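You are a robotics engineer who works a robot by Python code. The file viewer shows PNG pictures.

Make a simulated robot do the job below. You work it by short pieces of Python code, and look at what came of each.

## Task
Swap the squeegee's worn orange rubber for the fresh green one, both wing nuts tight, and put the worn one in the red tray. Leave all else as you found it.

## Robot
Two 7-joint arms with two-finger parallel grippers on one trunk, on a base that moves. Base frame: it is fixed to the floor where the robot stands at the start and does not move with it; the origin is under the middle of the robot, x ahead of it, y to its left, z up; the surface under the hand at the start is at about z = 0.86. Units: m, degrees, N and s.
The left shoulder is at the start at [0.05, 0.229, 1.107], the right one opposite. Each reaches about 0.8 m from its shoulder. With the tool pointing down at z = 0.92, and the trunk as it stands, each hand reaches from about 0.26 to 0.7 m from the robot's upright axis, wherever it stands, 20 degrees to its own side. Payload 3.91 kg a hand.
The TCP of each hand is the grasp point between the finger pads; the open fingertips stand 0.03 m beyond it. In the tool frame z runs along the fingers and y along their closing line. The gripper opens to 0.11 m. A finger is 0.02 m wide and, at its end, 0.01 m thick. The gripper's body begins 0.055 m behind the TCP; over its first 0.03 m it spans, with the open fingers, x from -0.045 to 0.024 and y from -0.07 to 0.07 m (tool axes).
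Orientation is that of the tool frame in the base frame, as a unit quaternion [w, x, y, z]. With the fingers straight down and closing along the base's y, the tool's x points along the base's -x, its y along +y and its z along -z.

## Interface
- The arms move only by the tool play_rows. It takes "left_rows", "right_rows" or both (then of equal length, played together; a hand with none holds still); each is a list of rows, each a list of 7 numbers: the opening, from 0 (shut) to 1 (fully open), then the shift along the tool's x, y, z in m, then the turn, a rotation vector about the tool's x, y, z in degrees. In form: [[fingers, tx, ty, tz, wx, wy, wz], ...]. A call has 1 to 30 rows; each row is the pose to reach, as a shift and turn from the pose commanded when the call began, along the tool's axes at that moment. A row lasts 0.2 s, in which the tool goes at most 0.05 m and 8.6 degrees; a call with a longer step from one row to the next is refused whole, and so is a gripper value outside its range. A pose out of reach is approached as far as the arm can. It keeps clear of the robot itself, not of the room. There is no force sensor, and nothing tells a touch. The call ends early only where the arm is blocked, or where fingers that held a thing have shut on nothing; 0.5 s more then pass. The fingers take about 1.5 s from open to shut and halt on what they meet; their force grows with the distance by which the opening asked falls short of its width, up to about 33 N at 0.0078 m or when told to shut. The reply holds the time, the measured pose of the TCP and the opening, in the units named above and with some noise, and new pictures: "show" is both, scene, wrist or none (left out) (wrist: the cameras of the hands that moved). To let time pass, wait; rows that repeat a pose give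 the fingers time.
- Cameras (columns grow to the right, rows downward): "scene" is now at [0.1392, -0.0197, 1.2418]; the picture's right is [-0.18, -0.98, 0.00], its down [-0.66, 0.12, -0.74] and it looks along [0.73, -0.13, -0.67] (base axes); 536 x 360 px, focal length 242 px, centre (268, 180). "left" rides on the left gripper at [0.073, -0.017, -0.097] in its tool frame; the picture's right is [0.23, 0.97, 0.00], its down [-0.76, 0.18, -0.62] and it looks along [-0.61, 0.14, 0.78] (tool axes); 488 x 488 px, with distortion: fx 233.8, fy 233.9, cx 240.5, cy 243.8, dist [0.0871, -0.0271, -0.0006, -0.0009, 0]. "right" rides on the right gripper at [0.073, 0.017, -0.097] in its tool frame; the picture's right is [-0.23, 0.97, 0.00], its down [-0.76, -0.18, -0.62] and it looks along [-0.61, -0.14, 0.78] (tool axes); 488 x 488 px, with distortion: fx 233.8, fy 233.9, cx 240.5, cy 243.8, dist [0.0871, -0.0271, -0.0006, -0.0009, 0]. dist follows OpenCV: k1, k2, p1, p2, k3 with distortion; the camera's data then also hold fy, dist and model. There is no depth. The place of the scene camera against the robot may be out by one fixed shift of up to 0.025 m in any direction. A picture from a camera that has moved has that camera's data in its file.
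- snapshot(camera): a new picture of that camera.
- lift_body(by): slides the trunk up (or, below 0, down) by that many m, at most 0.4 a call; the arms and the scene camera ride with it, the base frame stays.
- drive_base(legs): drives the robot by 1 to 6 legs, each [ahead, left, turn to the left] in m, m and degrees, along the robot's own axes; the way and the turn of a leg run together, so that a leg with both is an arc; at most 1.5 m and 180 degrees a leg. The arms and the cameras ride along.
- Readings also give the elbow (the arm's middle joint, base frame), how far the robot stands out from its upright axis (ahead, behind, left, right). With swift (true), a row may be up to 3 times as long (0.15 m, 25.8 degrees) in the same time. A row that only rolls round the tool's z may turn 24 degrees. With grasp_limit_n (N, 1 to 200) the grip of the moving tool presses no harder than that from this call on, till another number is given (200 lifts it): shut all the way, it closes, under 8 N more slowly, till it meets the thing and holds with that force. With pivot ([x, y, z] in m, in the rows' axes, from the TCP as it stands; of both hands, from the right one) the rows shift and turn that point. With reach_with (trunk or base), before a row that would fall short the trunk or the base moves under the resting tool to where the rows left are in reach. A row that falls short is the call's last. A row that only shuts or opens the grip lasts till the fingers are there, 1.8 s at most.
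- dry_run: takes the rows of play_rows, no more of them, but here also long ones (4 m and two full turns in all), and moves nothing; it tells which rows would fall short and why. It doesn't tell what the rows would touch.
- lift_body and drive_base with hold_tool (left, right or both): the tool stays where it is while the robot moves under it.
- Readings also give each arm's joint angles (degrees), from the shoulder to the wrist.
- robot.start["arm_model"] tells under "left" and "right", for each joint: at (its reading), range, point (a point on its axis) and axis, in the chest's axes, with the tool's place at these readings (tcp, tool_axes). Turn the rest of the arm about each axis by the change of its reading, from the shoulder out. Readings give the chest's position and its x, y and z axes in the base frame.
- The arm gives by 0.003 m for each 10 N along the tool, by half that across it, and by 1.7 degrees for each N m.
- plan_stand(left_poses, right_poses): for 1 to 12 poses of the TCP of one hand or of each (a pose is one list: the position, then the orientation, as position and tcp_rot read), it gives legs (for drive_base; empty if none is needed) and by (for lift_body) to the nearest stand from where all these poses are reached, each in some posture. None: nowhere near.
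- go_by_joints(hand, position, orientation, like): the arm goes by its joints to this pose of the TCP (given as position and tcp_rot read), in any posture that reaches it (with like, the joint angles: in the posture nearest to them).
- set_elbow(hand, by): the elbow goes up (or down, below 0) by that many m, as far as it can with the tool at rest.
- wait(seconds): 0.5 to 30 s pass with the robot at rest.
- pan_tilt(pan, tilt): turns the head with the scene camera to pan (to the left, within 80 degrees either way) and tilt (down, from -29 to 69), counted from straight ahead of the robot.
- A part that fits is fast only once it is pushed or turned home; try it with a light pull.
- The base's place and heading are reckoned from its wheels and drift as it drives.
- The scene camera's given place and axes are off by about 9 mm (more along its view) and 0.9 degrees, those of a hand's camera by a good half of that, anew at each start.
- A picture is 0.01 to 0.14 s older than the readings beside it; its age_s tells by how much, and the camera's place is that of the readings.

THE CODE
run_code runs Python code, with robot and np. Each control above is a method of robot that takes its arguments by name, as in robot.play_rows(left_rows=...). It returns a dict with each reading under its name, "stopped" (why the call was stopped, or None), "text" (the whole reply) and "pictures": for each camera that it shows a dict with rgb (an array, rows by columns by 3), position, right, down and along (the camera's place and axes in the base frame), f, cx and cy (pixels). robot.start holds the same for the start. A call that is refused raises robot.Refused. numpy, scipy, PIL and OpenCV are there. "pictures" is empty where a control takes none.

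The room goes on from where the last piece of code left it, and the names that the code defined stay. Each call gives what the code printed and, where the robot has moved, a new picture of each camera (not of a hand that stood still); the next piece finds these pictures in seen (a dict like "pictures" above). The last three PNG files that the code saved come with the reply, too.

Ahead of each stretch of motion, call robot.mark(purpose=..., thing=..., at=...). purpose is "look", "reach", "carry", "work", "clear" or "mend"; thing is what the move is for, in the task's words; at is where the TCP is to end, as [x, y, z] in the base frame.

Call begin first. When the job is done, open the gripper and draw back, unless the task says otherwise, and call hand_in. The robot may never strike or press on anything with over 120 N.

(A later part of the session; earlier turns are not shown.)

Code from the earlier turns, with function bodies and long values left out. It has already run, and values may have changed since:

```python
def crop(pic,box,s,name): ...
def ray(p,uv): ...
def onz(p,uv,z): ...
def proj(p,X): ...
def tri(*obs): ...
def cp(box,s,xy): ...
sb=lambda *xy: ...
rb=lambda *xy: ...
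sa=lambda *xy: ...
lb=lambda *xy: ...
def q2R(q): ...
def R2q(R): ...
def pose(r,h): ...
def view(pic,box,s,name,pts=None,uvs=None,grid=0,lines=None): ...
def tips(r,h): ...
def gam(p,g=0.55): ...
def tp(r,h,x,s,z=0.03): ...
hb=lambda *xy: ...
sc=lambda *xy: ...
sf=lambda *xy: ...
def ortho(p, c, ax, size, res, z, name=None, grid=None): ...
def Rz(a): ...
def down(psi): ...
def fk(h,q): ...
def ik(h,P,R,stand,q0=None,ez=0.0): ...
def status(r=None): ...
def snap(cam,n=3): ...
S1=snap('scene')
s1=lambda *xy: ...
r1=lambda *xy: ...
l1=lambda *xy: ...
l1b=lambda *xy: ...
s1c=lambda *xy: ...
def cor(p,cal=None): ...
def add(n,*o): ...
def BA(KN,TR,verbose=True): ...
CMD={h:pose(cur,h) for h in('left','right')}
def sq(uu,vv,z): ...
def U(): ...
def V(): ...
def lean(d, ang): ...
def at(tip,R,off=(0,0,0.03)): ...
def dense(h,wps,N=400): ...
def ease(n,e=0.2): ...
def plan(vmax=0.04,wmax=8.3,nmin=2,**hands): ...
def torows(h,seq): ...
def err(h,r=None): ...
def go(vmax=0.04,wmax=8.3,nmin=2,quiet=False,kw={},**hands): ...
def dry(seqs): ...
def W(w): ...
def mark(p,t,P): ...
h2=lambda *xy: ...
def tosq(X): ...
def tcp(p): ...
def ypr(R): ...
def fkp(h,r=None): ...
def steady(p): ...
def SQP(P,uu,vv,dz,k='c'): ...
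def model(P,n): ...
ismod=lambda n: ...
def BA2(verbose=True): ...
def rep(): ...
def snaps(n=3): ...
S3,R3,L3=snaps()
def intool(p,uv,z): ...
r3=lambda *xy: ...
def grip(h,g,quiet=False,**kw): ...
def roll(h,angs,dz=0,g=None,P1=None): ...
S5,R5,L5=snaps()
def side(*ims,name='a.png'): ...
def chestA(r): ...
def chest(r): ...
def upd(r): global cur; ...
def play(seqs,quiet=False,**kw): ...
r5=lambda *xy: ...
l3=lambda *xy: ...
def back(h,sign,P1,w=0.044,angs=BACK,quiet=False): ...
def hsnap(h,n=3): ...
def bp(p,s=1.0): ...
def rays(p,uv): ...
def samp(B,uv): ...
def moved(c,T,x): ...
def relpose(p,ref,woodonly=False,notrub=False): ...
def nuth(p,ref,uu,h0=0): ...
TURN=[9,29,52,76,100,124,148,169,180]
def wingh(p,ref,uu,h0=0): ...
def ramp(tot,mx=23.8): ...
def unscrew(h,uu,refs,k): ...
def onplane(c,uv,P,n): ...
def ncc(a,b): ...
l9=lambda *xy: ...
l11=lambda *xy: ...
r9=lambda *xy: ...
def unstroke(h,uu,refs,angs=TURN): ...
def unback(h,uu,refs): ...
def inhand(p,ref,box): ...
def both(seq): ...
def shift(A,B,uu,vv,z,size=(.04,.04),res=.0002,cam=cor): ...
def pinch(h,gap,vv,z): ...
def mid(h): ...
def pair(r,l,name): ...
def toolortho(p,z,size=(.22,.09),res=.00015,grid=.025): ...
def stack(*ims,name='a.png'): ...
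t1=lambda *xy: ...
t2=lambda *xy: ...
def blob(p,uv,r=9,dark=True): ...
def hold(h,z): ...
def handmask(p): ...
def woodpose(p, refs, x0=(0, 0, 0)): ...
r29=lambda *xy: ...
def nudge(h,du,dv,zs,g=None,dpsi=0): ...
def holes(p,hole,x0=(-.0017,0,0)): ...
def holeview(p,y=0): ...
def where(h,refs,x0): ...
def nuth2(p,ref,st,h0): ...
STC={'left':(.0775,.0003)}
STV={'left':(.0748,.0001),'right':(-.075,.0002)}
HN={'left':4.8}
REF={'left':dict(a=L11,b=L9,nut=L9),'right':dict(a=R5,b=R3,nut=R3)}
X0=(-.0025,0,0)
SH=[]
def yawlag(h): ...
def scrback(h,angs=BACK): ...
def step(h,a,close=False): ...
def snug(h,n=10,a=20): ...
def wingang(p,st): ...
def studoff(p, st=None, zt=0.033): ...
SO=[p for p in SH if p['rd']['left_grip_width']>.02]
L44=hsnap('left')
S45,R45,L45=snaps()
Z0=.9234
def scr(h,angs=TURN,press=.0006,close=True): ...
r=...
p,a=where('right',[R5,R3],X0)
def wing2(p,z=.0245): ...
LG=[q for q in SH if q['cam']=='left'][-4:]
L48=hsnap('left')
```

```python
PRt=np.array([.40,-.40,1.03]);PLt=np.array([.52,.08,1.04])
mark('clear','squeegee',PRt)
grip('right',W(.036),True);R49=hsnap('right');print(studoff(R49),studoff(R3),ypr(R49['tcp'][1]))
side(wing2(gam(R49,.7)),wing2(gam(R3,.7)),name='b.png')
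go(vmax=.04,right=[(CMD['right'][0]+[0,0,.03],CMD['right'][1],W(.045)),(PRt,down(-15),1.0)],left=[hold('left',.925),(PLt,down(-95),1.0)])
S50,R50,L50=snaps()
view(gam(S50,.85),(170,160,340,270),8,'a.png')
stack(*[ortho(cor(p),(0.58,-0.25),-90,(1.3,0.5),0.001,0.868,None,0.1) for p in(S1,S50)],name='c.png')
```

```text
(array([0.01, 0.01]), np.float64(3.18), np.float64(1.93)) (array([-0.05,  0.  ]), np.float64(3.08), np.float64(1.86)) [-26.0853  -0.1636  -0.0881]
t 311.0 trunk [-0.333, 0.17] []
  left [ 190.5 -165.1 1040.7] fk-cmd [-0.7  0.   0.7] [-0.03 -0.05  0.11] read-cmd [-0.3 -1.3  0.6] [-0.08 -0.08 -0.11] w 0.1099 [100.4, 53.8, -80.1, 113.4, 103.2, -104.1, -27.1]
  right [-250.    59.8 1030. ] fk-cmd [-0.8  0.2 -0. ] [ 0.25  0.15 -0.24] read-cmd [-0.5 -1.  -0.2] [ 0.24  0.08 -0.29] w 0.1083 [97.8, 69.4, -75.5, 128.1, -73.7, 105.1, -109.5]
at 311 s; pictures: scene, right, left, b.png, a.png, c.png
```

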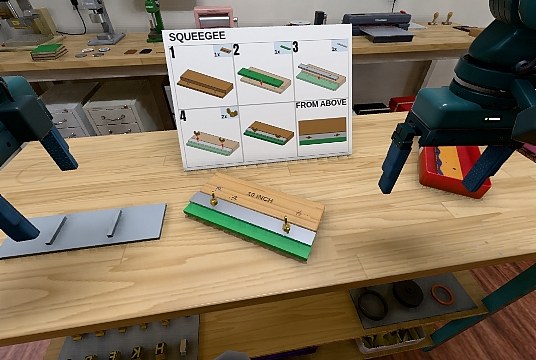

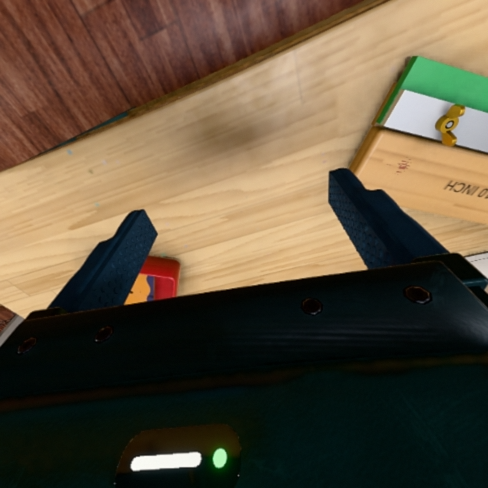

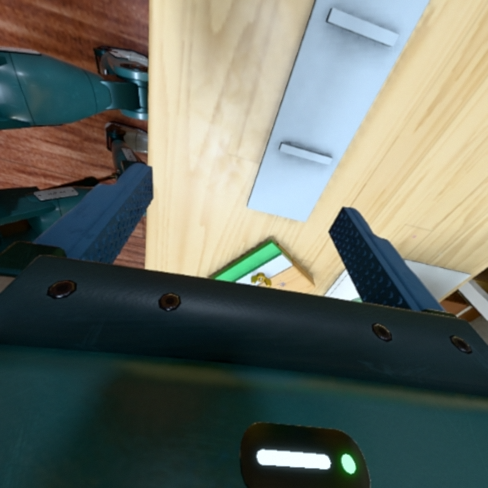

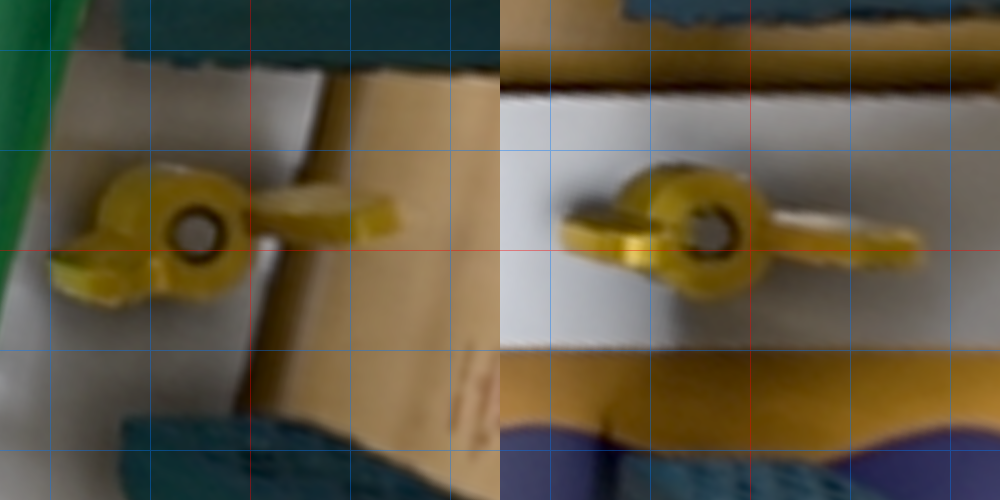

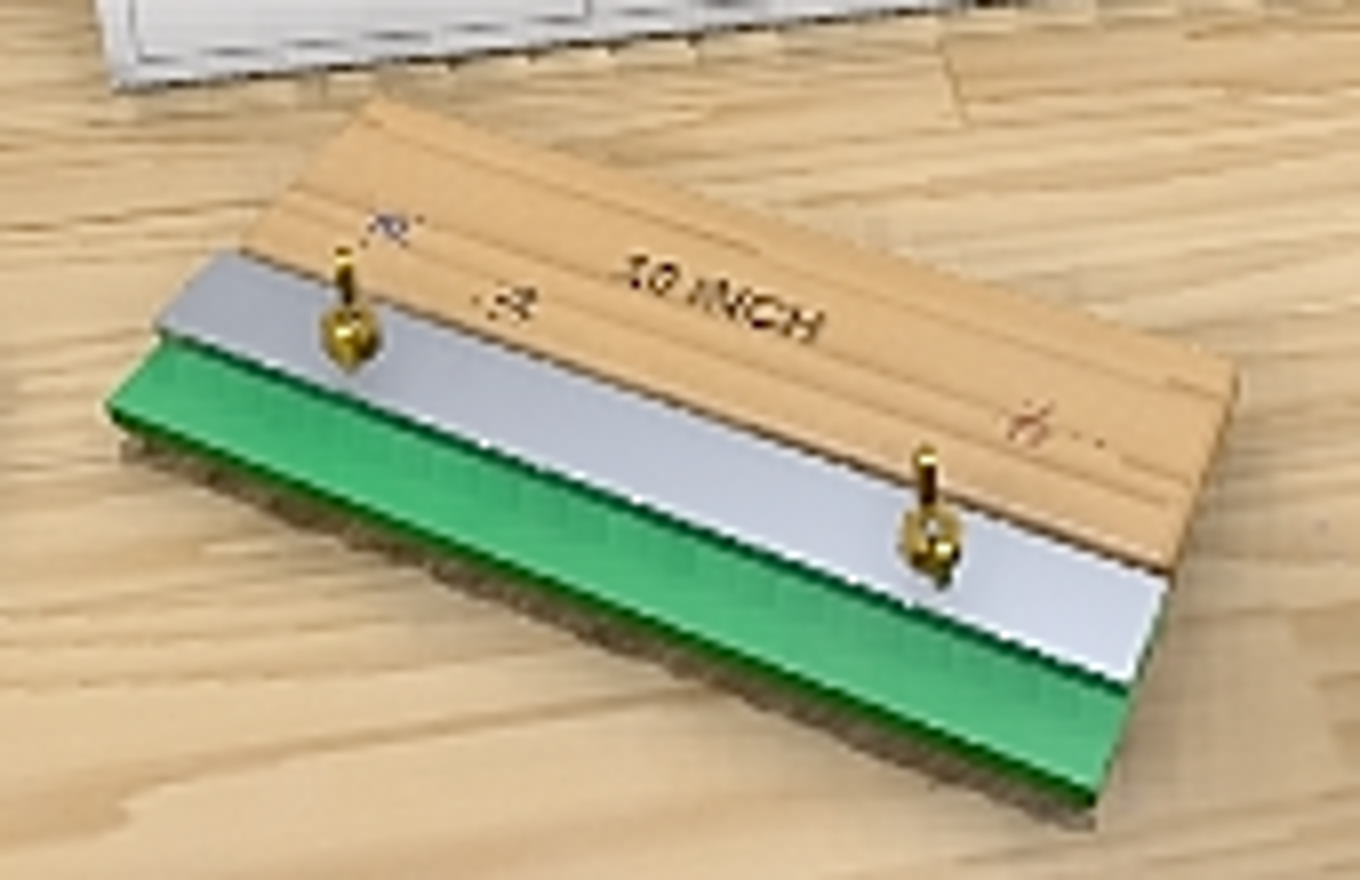

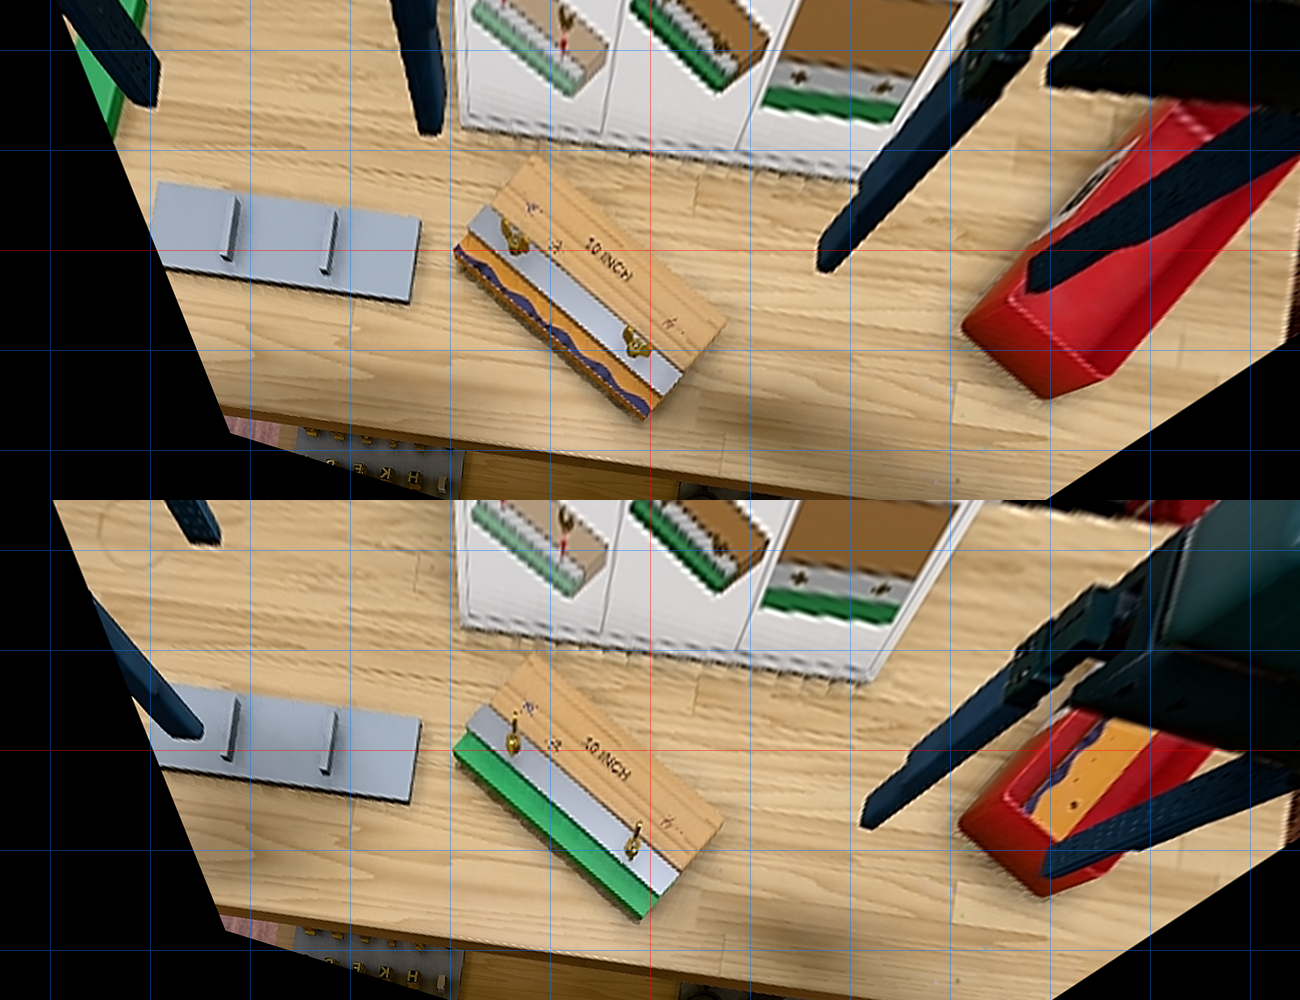

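Request:
hand_in()

```text
Handed in.
```

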